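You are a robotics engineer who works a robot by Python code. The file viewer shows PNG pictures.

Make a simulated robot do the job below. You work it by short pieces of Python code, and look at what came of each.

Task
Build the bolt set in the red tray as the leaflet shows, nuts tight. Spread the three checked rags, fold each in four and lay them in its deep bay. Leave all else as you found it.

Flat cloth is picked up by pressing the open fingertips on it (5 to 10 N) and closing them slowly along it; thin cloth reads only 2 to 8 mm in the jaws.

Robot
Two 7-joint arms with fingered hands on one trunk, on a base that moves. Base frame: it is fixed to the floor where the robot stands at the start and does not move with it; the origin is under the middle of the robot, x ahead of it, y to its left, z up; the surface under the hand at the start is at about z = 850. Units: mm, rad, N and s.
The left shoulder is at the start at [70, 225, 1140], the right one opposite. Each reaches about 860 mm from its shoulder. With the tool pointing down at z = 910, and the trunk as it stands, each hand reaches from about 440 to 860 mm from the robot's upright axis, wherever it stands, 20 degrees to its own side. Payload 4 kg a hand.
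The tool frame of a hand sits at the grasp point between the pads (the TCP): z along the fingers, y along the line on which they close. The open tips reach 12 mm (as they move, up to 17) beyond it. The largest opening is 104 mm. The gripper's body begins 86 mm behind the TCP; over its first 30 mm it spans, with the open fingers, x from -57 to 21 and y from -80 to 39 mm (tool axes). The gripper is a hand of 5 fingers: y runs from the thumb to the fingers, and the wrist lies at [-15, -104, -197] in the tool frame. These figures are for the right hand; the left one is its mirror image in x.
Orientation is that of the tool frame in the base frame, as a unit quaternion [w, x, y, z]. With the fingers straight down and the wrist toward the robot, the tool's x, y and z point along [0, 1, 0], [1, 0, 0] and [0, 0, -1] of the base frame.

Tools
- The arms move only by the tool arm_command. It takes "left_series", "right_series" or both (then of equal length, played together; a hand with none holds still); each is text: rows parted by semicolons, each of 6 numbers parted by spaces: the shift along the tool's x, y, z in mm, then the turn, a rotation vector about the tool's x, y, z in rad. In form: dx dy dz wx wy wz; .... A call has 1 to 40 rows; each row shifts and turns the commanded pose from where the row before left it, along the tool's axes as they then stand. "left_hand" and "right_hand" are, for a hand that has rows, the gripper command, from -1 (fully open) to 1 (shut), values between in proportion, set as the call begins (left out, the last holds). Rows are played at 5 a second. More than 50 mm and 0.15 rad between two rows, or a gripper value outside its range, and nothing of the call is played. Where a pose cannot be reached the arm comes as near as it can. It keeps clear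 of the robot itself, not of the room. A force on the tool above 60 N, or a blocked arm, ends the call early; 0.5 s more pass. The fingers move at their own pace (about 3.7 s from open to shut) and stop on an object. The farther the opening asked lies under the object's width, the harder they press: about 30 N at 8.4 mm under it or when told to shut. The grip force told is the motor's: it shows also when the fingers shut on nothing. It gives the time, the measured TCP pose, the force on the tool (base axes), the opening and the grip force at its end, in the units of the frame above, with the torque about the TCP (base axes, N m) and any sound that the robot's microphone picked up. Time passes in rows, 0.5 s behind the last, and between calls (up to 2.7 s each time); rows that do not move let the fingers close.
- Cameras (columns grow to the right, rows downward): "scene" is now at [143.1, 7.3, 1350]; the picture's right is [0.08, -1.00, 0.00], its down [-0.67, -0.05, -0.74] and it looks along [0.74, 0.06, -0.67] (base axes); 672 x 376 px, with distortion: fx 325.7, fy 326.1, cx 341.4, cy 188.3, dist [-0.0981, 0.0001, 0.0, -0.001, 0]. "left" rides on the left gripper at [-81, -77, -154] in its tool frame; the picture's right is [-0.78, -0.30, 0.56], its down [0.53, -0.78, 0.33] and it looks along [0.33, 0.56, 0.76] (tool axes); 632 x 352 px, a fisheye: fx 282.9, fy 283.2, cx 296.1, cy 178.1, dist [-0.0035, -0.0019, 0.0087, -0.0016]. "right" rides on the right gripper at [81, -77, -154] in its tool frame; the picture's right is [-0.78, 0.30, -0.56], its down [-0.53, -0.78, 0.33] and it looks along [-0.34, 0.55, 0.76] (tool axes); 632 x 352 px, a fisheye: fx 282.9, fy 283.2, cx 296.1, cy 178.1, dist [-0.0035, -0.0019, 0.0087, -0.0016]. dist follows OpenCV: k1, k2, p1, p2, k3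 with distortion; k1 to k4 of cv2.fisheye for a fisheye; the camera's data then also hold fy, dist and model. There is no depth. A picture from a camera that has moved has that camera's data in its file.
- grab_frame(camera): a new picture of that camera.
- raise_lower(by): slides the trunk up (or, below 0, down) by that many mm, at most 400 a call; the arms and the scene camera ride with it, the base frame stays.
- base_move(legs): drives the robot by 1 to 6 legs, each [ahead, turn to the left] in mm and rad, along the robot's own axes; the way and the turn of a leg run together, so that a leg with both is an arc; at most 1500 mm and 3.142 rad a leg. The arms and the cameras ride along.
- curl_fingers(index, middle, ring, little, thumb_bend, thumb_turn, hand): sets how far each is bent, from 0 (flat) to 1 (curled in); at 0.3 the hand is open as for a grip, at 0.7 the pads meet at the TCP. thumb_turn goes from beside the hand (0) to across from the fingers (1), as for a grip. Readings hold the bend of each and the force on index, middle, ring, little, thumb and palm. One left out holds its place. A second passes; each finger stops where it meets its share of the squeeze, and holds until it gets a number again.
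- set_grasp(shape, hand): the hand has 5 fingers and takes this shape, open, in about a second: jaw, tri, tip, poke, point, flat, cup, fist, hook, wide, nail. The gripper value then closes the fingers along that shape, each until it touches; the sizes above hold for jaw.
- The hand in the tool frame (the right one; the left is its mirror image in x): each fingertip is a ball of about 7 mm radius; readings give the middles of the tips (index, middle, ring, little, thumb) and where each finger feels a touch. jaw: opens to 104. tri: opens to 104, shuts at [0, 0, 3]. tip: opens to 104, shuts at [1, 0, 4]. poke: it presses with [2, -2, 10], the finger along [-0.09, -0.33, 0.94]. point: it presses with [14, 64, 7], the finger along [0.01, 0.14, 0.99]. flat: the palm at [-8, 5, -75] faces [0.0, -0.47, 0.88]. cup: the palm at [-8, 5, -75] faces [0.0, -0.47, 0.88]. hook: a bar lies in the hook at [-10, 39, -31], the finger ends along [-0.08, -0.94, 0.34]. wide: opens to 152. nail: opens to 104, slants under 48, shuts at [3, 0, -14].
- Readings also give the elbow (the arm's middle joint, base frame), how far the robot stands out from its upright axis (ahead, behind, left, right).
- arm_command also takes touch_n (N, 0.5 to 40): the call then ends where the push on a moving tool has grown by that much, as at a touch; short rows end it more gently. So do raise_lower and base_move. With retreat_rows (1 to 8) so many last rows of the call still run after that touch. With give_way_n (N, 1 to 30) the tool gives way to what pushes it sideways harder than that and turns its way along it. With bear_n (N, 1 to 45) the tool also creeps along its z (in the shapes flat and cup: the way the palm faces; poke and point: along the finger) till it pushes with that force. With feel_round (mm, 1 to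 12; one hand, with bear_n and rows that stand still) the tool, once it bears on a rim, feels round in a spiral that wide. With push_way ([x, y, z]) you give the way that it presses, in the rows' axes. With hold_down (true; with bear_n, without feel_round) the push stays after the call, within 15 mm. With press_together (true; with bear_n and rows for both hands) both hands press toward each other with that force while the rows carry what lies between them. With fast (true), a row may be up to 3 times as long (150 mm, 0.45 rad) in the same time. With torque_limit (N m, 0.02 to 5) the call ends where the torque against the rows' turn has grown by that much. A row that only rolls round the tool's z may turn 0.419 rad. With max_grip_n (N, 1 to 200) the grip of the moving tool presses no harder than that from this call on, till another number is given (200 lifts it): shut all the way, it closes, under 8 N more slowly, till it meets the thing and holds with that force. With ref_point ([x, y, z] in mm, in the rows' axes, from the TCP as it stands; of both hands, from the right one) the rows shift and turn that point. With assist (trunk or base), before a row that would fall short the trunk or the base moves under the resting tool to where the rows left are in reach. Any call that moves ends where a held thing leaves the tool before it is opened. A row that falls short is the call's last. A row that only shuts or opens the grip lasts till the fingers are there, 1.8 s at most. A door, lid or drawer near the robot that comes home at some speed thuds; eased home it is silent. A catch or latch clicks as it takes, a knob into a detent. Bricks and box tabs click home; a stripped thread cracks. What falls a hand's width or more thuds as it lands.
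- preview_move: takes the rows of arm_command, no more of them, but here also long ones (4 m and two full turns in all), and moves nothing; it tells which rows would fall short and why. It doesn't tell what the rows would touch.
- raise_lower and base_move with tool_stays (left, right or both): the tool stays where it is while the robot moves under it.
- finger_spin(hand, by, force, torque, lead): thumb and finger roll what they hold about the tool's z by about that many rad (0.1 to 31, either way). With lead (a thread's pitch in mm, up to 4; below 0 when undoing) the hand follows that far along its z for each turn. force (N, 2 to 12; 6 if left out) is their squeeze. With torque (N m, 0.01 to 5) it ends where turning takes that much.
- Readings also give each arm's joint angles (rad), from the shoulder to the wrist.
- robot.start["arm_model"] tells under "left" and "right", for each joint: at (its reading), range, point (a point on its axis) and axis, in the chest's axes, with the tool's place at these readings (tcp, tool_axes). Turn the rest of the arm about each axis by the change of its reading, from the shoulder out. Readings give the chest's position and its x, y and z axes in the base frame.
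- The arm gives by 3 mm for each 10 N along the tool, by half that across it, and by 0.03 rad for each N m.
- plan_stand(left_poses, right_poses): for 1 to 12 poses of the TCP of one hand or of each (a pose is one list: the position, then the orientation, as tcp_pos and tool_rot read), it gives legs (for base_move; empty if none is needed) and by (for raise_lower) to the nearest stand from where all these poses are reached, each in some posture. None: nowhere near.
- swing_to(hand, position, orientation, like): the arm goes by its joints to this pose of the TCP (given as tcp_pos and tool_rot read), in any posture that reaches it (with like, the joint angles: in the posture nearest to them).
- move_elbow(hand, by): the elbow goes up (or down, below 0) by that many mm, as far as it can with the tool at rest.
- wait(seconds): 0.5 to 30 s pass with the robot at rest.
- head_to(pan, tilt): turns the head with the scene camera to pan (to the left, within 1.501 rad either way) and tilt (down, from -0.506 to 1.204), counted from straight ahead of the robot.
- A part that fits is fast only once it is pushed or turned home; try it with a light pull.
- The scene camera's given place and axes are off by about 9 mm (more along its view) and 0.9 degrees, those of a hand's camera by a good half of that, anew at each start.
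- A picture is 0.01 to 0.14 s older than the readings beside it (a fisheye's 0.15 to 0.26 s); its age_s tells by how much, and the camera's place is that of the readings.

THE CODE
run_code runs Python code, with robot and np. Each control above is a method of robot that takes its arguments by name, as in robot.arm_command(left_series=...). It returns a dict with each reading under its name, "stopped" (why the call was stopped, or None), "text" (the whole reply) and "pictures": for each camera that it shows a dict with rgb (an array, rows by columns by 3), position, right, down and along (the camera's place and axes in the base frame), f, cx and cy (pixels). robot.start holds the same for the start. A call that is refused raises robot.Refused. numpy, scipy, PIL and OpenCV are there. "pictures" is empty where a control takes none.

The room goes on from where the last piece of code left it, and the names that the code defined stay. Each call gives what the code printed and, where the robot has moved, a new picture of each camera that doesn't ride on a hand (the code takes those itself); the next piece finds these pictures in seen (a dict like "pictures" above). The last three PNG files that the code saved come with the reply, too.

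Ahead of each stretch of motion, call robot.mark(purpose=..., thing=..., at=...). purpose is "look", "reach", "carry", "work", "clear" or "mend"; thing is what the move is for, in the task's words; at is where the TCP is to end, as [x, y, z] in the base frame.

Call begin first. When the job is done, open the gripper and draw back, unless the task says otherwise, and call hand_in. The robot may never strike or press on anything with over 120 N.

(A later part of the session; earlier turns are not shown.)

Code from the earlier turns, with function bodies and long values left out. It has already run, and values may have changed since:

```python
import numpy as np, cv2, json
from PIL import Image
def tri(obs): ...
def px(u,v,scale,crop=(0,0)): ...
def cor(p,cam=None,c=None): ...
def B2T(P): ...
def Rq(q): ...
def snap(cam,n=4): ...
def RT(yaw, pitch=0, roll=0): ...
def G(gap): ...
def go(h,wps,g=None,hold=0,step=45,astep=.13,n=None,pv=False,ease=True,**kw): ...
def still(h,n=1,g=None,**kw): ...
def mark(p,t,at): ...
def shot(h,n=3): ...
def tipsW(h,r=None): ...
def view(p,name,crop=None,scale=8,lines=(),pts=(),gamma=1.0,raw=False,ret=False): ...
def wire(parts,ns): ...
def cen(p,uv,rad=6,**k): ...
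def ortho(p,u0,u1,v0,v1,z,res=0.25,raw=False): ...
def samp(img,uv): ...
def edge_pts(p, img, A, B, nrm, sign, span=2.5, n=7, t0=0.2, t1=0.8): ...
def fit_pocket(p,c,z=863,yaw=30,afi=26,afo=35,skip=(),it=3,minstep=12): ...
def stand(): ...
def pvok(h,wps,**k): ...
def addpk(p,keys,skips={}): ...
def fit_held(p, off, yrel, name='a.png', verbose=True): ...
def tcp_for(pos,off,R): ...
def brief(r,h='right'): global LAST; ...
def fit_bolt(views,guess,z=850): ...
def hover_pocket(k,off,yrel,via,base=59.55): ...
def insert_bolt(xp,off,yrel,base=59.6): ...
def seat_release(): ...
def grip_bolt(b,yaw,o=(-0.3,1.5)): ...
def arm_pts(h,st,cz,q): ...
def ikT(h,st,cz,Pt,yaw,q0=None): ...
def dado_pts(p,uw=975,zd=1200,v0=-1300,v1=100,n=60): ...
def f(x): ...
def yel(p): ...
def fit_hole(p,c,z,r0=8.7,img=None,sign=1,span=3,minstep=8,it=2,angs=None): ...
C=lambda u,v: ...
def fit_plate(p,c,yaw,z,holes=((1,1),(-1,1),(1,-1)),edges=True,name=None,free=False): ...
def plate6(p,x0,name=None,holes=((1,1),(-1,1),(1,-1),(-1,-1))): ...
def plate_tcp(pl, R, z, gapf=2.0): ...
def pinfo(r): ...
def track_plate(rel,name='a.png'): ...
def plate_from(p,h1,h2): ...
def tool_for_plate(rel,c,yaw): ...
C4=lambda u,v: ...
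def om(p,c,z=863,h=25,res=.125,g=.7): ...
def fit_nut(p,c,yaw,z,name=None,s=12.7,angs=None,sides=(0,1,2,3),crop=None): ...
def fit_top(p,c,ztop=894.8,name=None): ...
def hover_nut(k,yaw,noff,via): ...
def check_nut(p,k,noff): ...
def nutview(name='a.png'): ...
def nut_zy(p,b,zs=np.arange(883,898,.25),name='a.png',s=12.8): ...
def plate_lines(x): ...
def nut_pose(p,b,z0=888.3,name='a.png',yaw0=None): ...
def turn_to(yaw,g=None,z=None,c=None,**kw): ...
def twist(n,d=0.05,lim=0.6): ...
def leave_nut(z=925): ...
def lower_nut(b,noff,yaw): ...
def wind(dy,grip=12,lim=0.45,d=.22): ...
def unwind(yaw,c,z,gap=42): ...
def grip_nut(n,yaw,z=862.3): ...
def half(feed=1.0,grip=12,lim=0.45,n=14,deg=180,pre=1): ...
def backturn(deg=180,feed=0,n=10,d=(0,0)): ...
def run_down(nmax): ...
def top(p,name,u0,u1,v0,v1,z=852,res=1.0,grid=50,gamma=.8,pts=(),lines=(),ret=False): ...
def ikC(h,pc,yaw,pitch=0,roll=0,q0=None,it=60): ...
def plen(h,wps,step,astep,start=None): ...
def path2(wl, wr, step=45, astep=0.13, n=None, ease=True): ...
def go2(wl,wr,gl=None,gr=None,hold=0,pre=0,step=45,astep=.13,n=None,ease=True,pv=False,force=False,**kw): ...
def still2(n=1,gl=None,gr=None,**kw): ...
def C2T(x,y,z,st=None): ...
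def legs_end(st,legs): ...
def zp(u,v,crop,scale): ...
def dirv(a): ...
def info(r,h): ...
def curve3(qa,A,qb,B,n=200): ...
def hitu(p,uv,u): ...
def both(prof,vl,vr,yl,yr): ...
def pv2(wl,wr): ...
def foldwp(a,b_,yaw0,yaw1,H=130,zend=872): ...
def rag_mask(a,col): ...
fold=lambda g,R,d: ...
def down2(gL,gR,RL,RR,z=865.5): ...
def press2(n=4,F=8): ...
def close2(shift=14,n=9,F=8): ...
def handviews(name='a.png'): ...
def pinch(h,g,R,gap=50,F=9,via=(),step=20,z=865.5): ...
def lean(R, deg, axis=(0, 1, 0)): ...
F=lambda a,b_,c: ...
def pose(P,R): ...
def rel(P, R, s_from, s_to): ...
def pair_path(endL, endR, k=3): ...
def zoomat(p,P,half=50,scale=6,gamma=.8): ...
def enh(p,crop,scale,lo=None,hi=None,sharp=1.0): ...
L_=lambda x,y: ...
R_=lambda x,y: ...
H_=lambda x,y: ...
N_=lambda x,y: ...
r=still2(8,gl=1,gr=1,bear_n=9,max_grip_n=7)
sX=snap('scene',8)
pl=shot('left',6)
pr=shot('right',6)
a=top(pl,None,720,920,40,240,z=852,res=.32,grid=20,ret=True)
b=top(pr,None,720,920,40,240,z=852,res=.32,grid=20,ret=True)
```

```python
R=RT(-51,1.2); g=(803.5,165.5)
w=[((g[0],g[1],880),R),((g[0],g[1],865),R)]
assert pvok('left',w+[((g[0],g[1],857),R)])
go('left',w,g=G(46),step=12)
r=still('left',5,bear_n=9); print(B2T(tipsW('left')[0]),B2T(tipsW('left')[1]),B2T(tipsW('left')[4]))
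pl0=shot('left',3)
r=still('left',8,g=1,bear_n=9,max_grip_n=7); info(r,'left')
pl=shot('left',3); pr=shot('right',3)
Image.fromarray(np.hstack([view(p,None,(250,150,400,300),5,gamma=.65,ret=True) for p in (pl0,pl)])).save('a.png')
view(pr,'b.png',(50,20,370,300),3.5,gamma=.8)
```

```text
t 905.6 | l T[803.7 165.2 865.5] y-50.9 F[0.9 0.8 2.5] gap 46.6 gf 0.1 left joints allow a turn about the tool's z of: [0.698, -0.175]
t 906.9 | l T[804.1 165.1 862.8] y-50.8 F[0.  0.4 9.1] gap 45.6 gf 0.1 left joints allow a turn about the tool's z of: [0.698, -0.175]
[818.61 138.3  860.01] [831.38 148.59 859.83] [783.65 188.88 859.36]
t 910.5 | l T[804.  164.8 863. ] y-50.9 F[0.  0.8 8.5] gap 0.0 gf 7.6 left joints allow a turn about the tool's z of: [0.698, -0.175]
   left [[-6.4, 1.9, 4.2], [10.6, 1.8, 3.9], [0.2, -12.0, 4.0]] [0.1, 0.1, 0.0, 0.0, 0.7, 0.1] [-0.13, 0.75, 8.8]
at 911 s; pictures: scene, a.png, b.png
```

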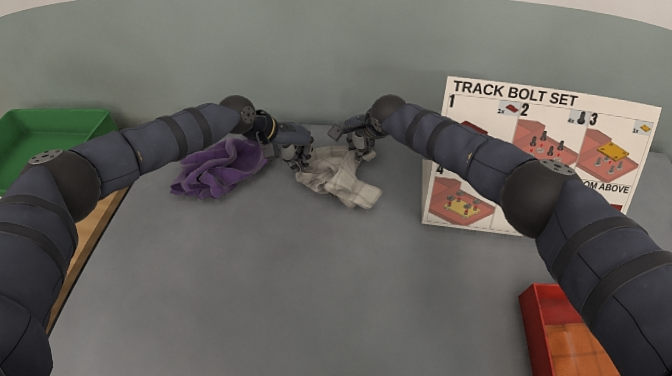

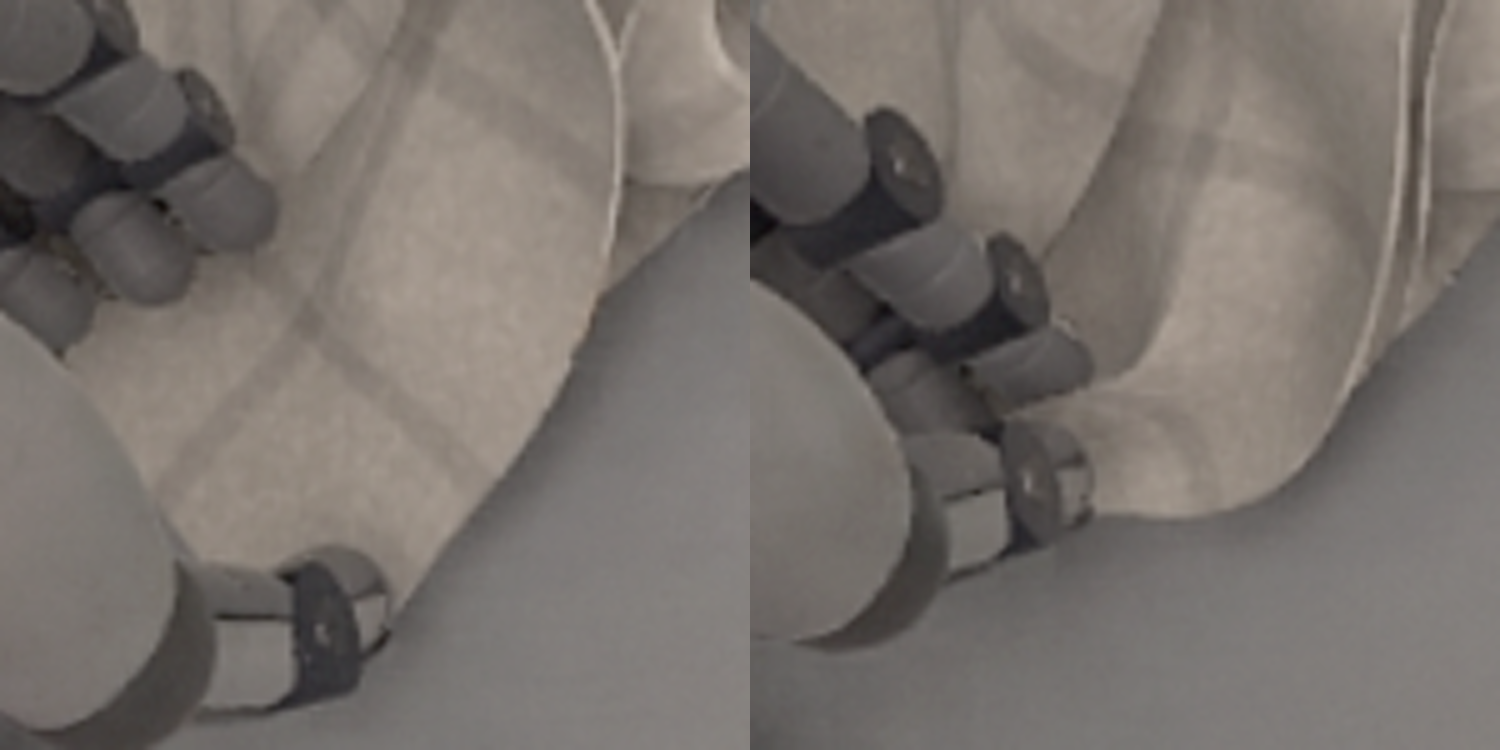

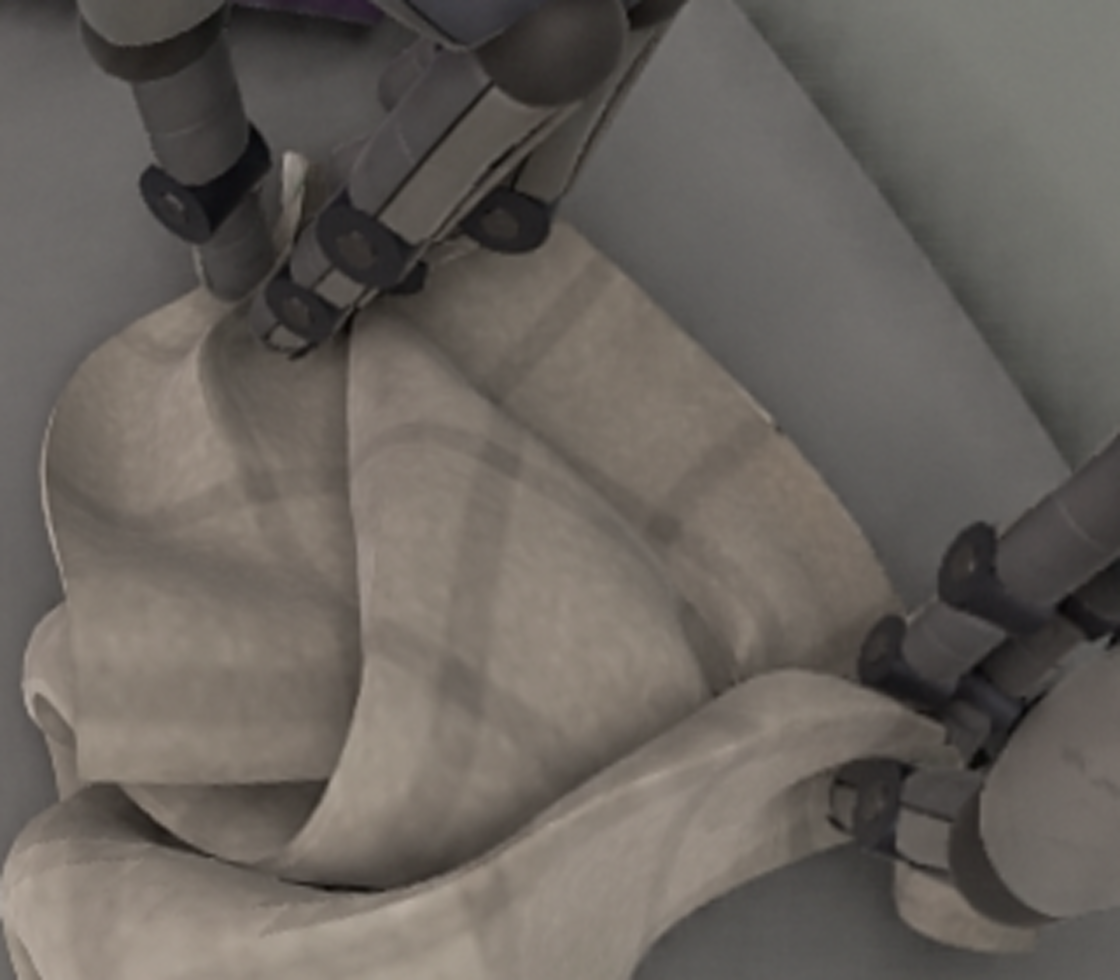

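```python
mark('work','white rag',(620,195,1235))
wl=[((800,168,900),RT(-55)),((760,185,1020),RT(-75)),((680,195,1150),RT(-92)),((620,195,1235),RT(-100))]
wr=[((852,32,900),RT(27)),((785,5,1020),RT(30)),((685,-18,1150),RT(33)),((620,-20,1235),RT(35))]
go2(wl,wr,gl=1,gr=1,pre=1,max_grip_n=20,step=30)
sH=snap('scene',4); view(sH,'a.png',None,2)
pl=shot('left',3); pr=shot('right',3)
Image.fromarray(np.vstack([view(pl,None,None,1.5,gamma=.8,ret=True),view(pr,None,None,1.5,gamma=.8,ret=True)])).save('b.png')
```

```text
t 914.7 | l T[ 621.9  195.3 1230.1] y-100.1 F[ 0.3 -0.3  0.2] gap 0.0 gf 20.0 | r T[ 622.2  -20.  1231. ] y34.5 F[1.  2.8 0.2] gap 0.0 gf 19.3 left joints allow a turn about the tool's z of: [1.92, -4.189] right joints allow a turn about the tool's z of: [2.793, -3.142]
at 915 s; pictures: scene, a.png, b.png
```

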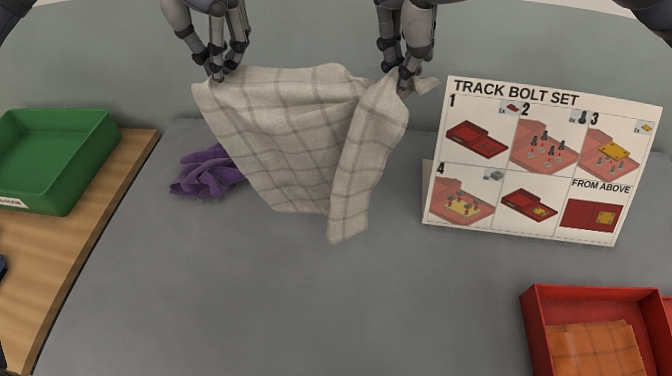

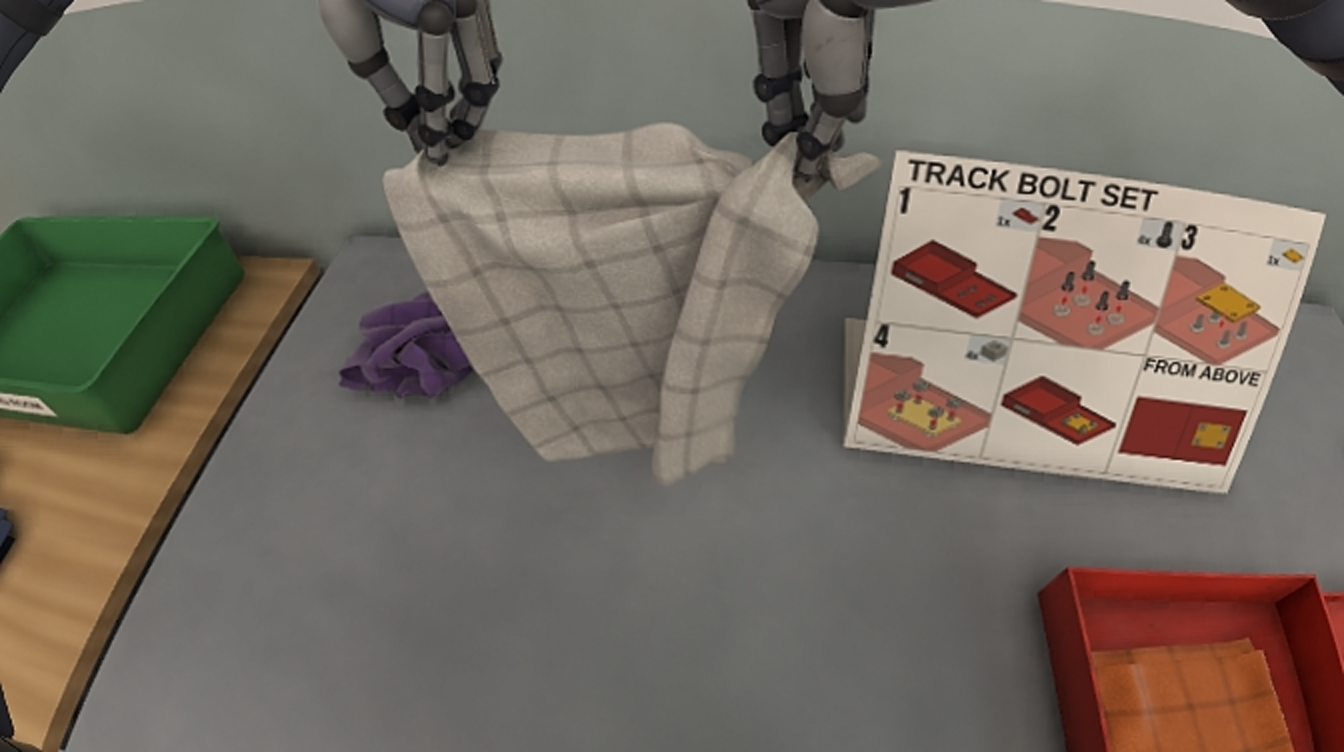

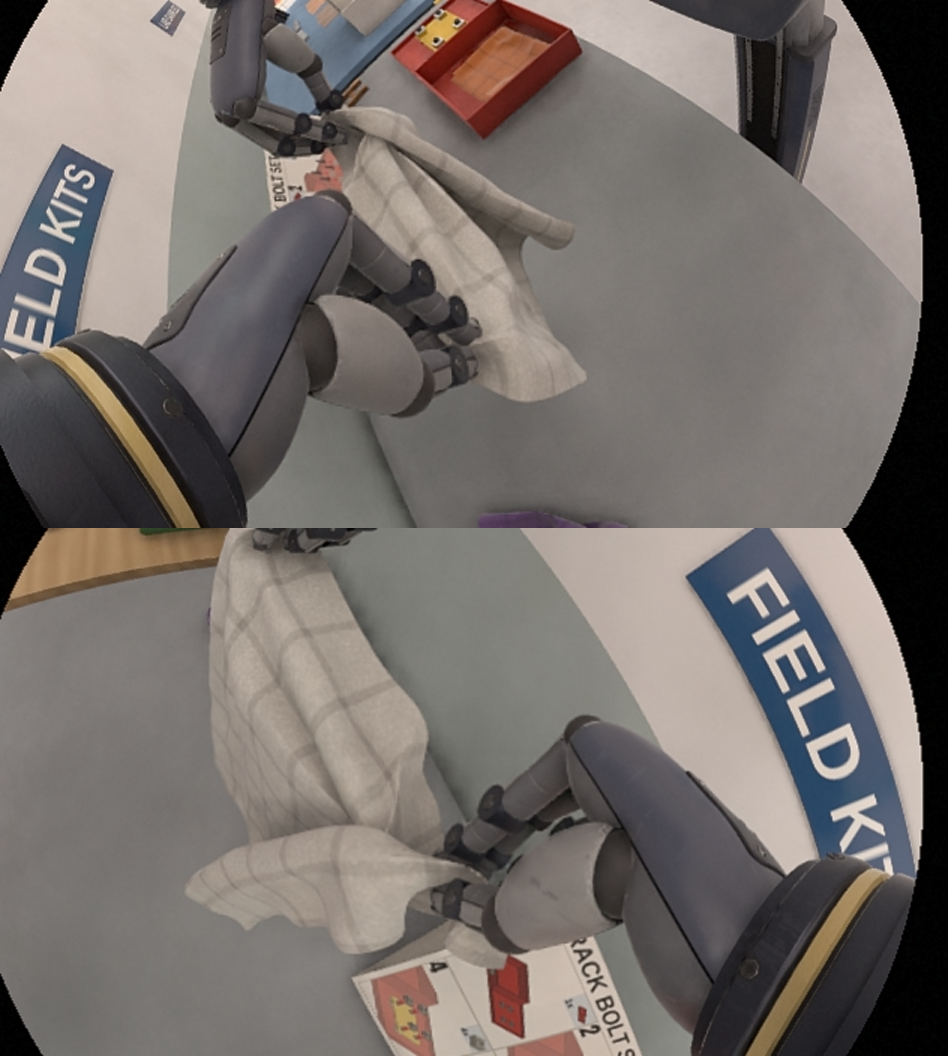

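```python
mark('carry','white rag',(300,208,1230))
r=brief(robot.base_move(legs=[[-165,0]]),'both'); print(stand())
prof=[(295,1228),(305,1192),(457,1035),(605,892),(635,868)]
wl,wr=both(prof,208,-35,[-100,-100,-100,-96,-94],30)
print(pv2(wl,wr))
sH=snap('scene',4); view(sH,'a.png',None,2)
```

```text
t 917.3 | l T[ 457.9  194.5 1229.9] y-100.1 F[1.  0.5 0.8] gap 0.0 gf 19.9 | r T[ 458.6  -20.9 1230.6] y34.5 F[-0.2  2.4  0.5] gap 0.0 gf 20.2
(np.float64(-13.08267282389059), np.float64(-3.1070358515850187), np.float64(0.005353075052507095))
every row is in reach
at 917 s; pictures: scene, a.png
```

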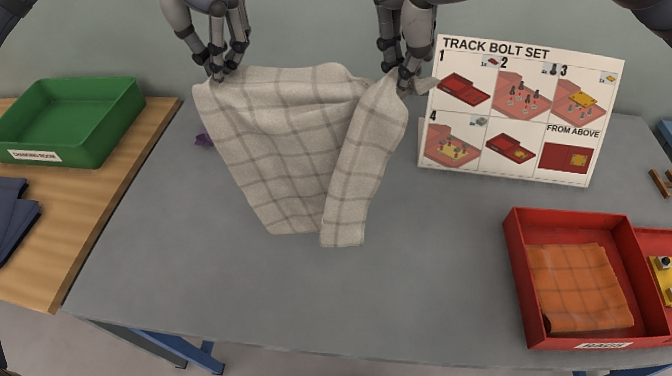

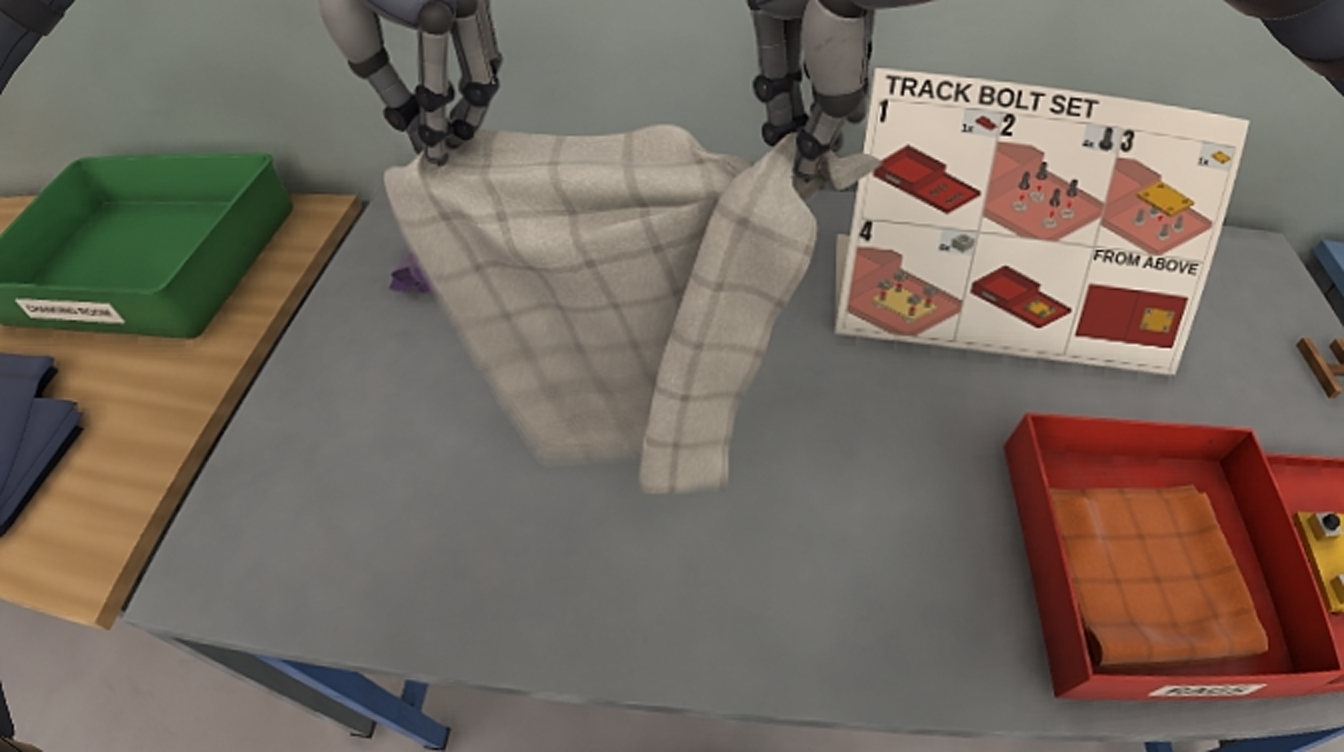

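```python
go2([((400,208,1232),RT(-100))],[((400,-35,1232),RT(70))],step=12,astep=.07,hold=2)
sH=shot('scene',1); view(sH,'a.png',None,2)
pl=shot('left',1); pr=shot('right',1)
Image.fromarray(np.vstack([view(pl,None,None,1.5,gamma=.8,ret=True),view(pr,None,None,1.5,gamma=.8,ret=True)])).save('b.png')
```

```text
t 922.6 | l T[ 400.2  206.6 1231.7] y-100.2 F[ 1.9 -5.1  0.1] gap 0.0 gf 20.3 | r T[ 399.7  -33.6 1232.1] y70.1 F[-0.6  7.7  0.1] gap 0.0 gf 19.5 left joints allow a turn about the tool's z of: [2.094, -4.014] right joints allow a turn about the tool's z of: [3.316, -2.967]
at 923 s; pictures: scene, a.png, b.png
```

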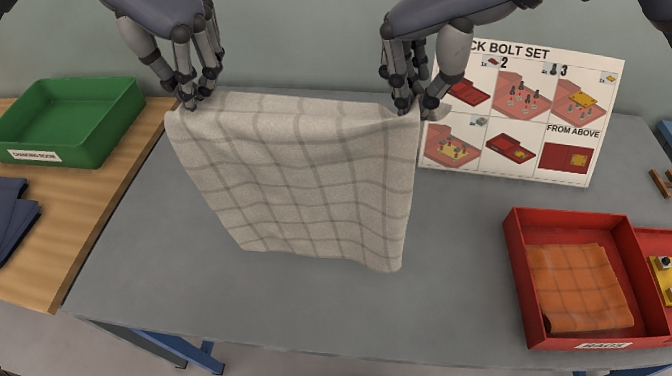

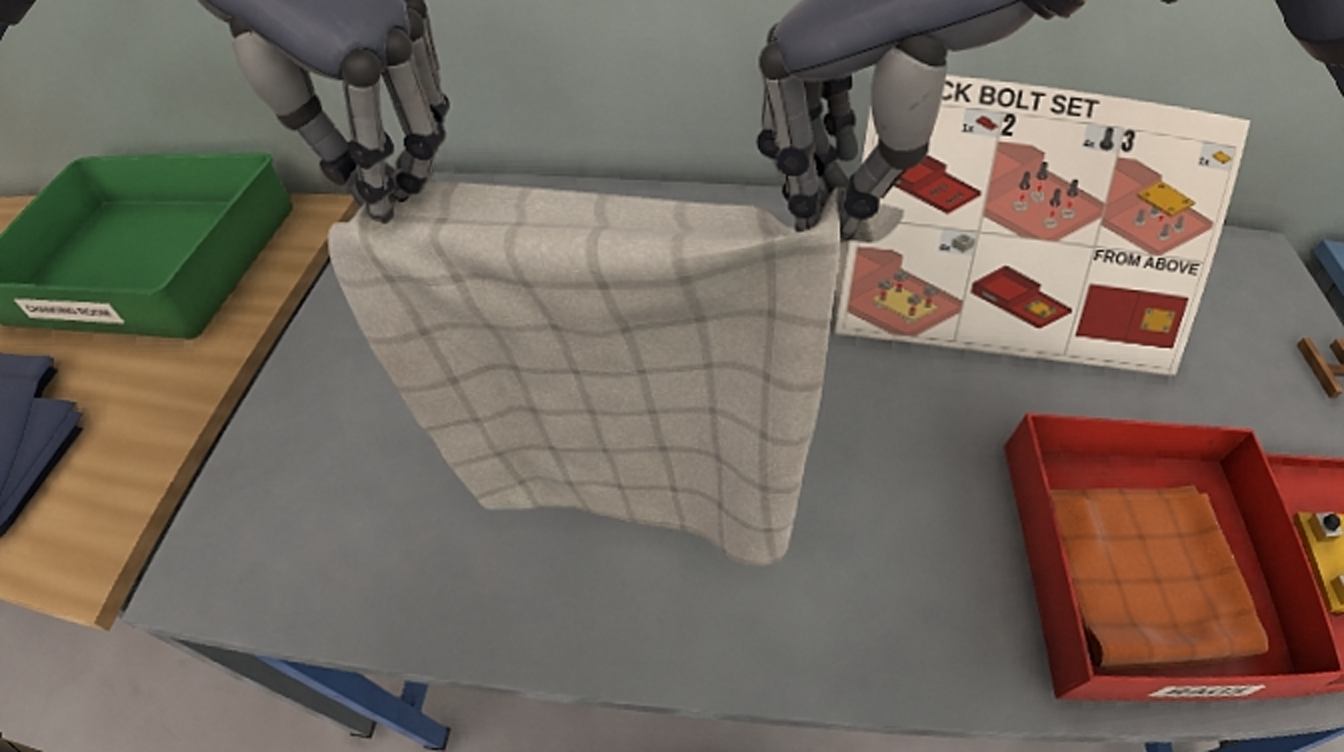

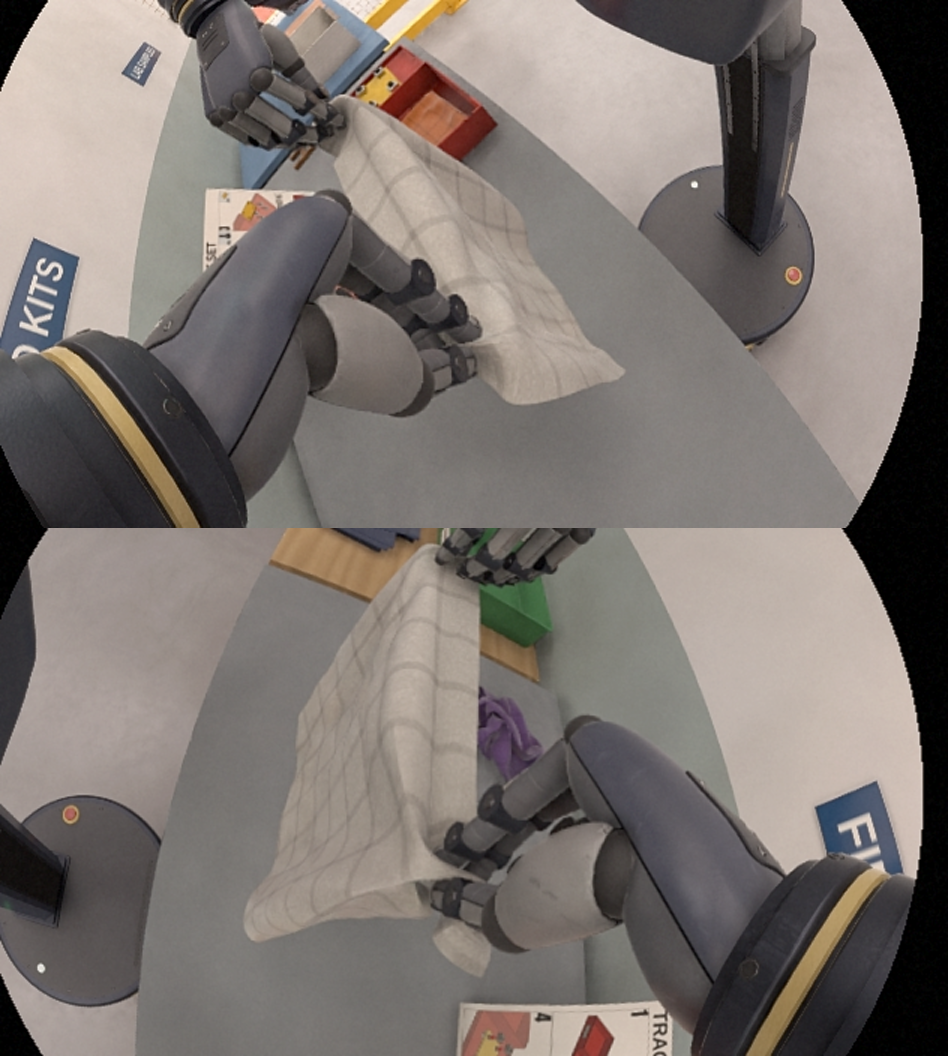

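```python
go2([((312,208,1228),RT(-100))],[((312,-29,1228),RT(35))],step=15,astep=.08,hold=3)
sH=shot('scene',1); view(sH,'a.png',None,2)
pl=shot('left',1); pr=shot('right',1)
Image.fromarray(np.vstack([view(pl,None,None,1.5,gamma=.8,ret=True),view(pr,None,None,1.5,gamma=.8,ret=True)])).save('b.png')
```

```text
t 928.5 | l T[ 311.7  208.6 1228.7] y-99.8 F[ 0.5 -1.6  1.2] gap 0.0 gf 20.0 | r T[ 312.6  -29.6 1227.7] y34.9 F[-0.1  3.7  0. ] gap 0.0 gf 19.4 left joints allow a turn about the tool's z of: [2.443, -1.222] right joints allow a turn about the tool's z of: [2.618, -4.014]
at 929 s; pictures: scene, a.png, b.png
```

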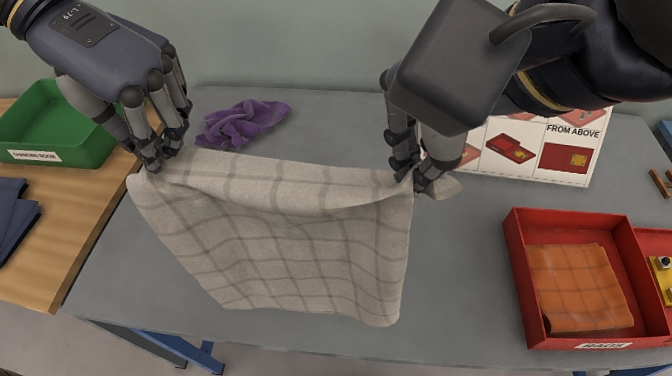

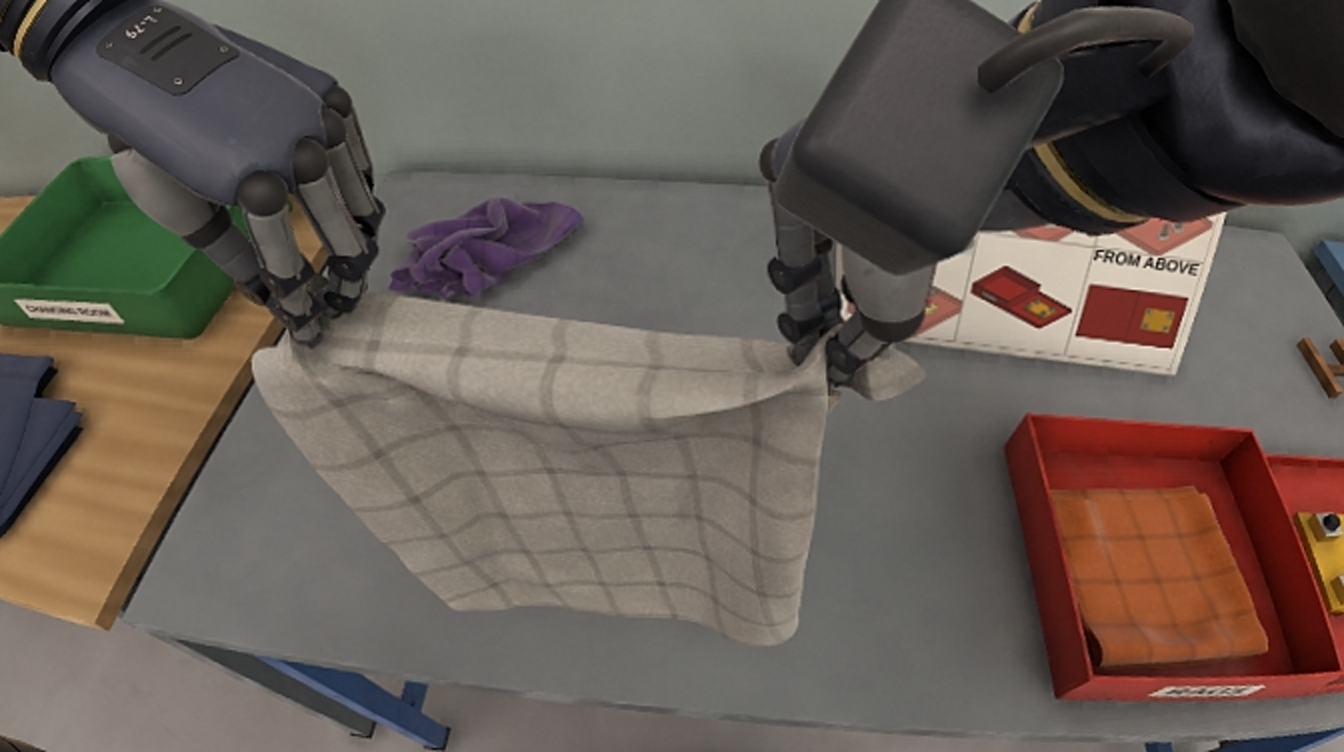

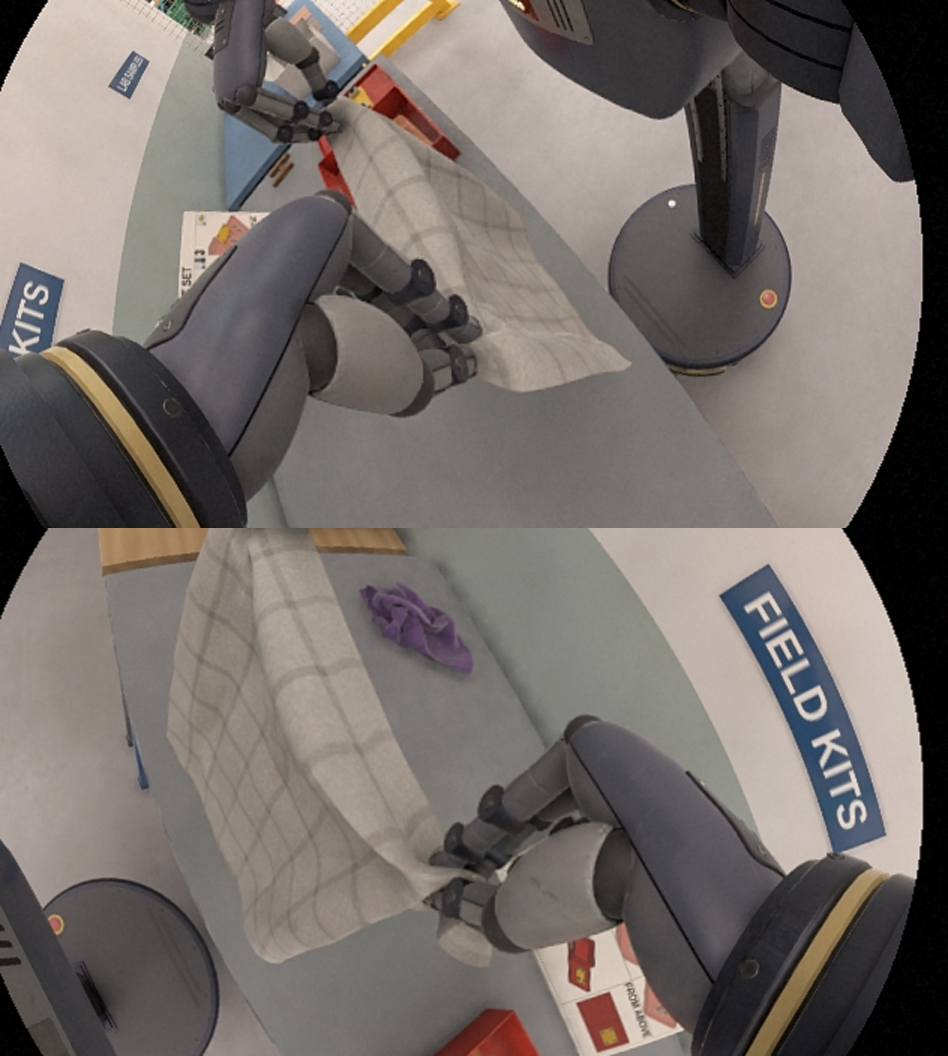

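```python
sH=shot('scene',4); pl=shot('left',4); pr=shot('right',4)
X,e=tri([(cor(sH),px(450,607,2)),(cor(pl),px(630,366,1.5)),(cor(pr),px(168,735-528,1.5))]); print(B2T(X),e)
X,e=tri([(cor(sH),px(770,642,2)),(cor(pl),px(515,205,1.5)),(cor(pr),px(272,962-528,1.5))]); print(B2T(X),e)
print([B2T(p['position']) for p in (sH,pl,pr)])
Image.fromarray(np.hstack([enh(sH,(330,150,480,340),4),enh(pr,(150,160,340,350),4)])).save('a.png')
Image.fromarray(enh(pl,(190,50,440,280),4)).save('b.png')
```

```text
[265.96 210.13 945.45] [array([0.1, 1.9]), array([-0.4, -0.1]), array([ 1. , -1.2])]
[259.37 -40.71 957.66] [array([4.7, 2.6]), array([-4.5,  1.6]), array([-6.7, -4.1])]
[array([ 119.79,    6.09, 1458.  ]), array([ 245.38,  298.68, 1382.6 ]), array([ 201.86,   -7.26, 1381.4 ])]
at 930 s; pictures: a.png, b.png
```

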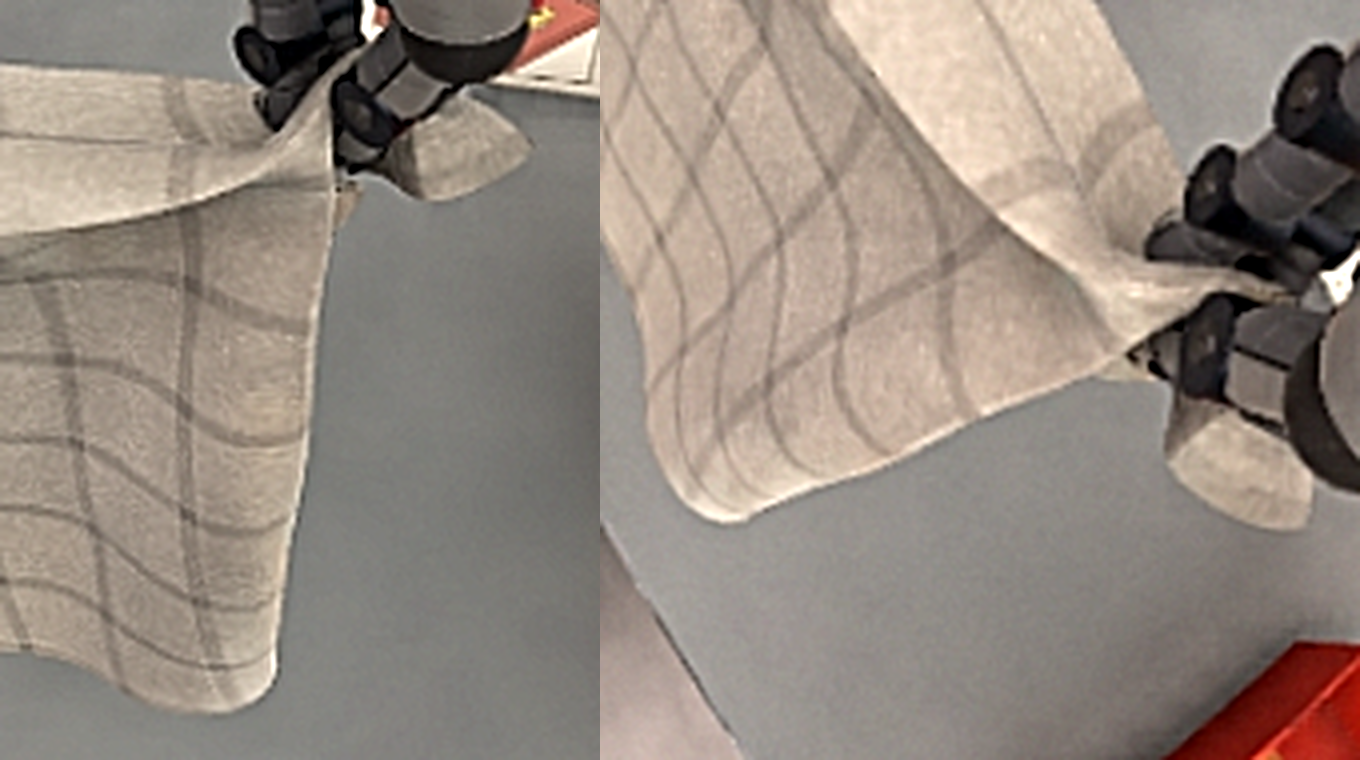

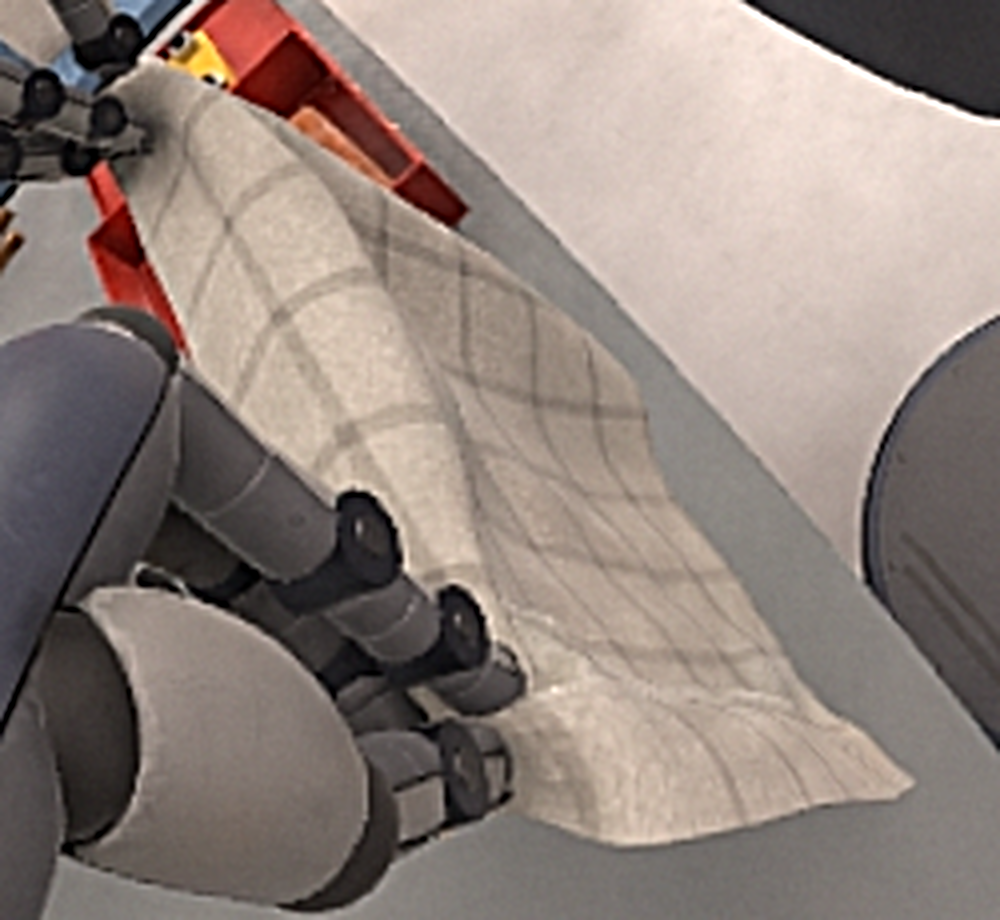

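```python
mark('work','white rag',(385,245,1080))
pts=[(320,-45,1160),(332,-42,1122),(350,-5,1098),(385,37,1080)]
wl=[((u,208+d,z),RT(-100)) for u,d,z in pts]; wr=[((u,-26+d,z),RT(y)) for (u,d,z),y in zip(pts,(28,25,25,25))]
go2(wl,wr,step=18)
sH=shot('scene',2); view(sH,'a.png',None,2)
pl=shot('left',2); pr=shot('right',2)
Image.fromarray(np.vstack([view(pl,None,None,1.5,gamma=.8,ret=True),view(pr,None,None,1.5,gamma=.8,ret=True)])).save('b.png')
```

```text
PV: right hand would fall short: row 4, 5, 6 (row 4: joint 4 at its end (1 is at the shoulder); short by 5.0 mm and 0.0 rad; another posture of the arm reaches the last pose; with assist the robot looks for a place from which the rows are in reach)
Traceback (most recent call last):
  File "code217", line 4, in <module>
    go2(wl,wr,step=18)
    ~~~^^^^^^^^^^^^^^^
  File "code140", line 27, in go2
    if not ok and not force: raise RuntimeError('not in reach')
                             ^^^^^^^^^^^^^^^^^^^^^^^^^^^^^^^^^^
RuntimeError: not in reach
at 930 s; pictures: scene
```

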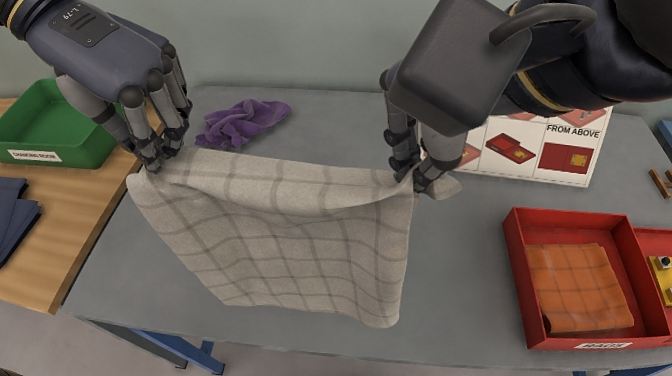

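```python
pts=[(335,-35,1165),(348,-33,1122),(362,2,1098),(392,42,1080)]
wl=[((u,208+d,z),RT(-100)) for u,d,z in pts]; wr=[((u,-26+d,z),RT(y)) for (u,d,z),y in zip(pts,(30,27,25,25))]
go2(wl,wr,step=18)
sH=shot('scene',2); view(sH,'a.png',None,2)
pl=shot('left',2); pr=shot('right',2)
Image.fromarray(np.vstack([view(pl,None,None,1.5,gamma=.8,ret=True),view(pr,None,None,1.5,gamma=.8,ret=True)])).save('b.png')
```

```text
t 934.4 | l T[ 391.5  250.7 1081.2] y-99.8 F[-0.4 -1.5  1. ] gap 0.0 gf 19.9 | r T[ 391.2   15.8 1079.6] y25.2 F[0.9 1.6 0.1] gap 0.0 gf 20.2 left joints allow a turn about the tool's z of: [2.443, -1.745] right joints allow a turn about the tool's z of: [1.745, -4.189]
at 934 s; pictures: scene, a.png, b.png
```

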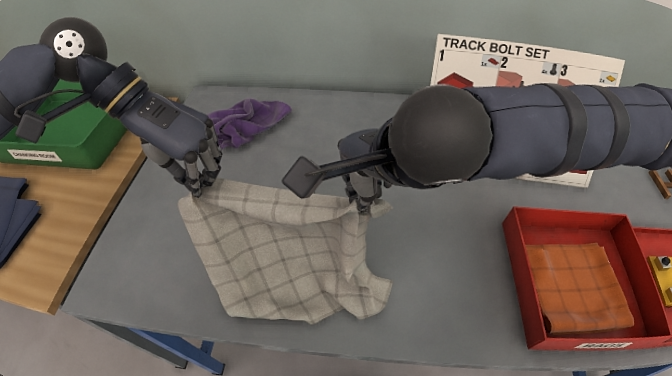

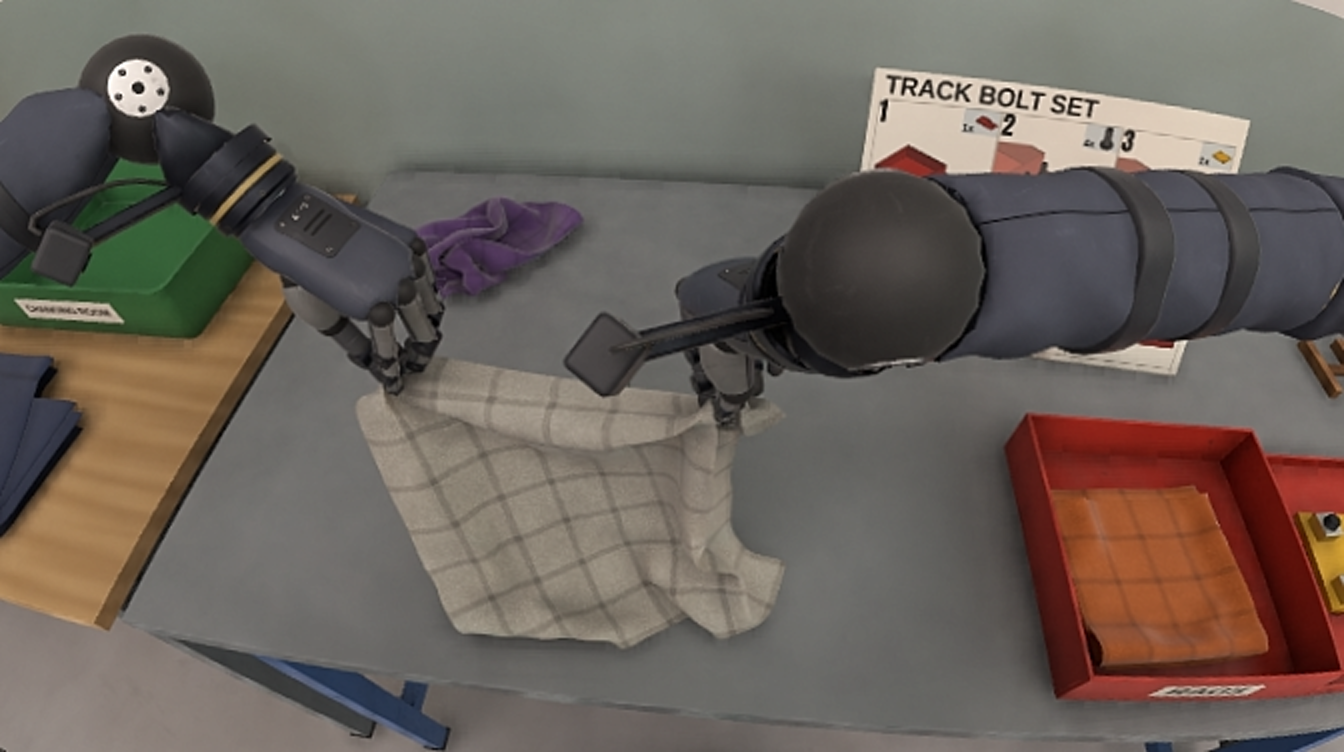

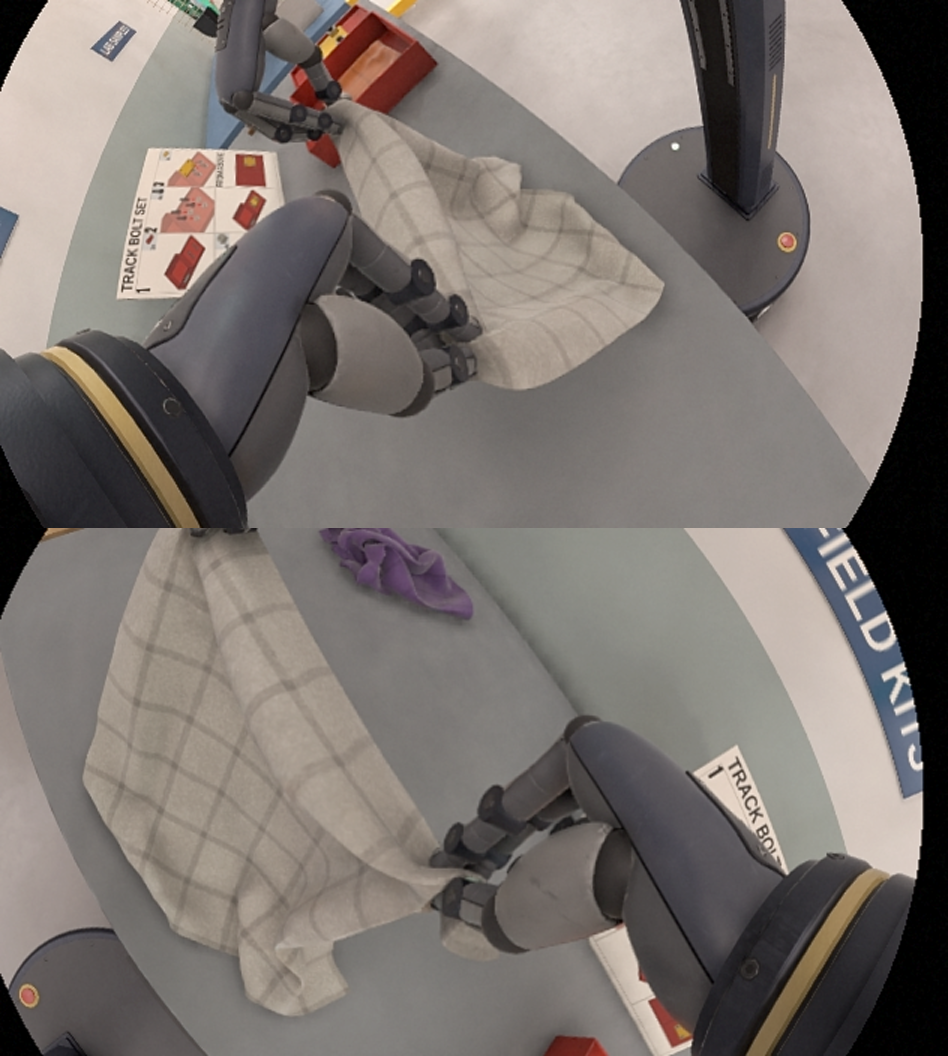

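```python
pts=[(455,50,1055),(540,55,985),(612,55,905)]
wl=[((u,208+d,z),RT(y)) for (u,d,z),y in zip(pts,(-100,-99,-96))]; wr=[((u,-28+d,z),RT(y)) for (u,d,z),y in zip(pts,(28,32,36))]
go2(wl,wr,step=25)
sH=shot('scene',2); view(sH,'a.png',None,2)
pl=shot('left',2); pr=shot('right',2)
Image.fromarray(np.vstack([view(pl,None,None,1.5,gamma=.8,ret=True),view(pr,None,None,1.5,gamma=.8,ret=True)])).save('b.png')
```

```text
t 937.5 | l T[611.6 261.3 904.5] y-96.1 F[ 0.1 -1.3  0.3] gap 0.0 gf 19.7 | r T[613.2  25.8 905.6] y35.7 F[-0.3  2.9  1. ] gap 0.0 gf 19.7 left joints allow a turn about the tool's z of: [0.175, -1.047] right joints allow a turn about the tool's z of: [1.745, -1.222]
at 938 s; pictures: scene, a.png, b.png
```

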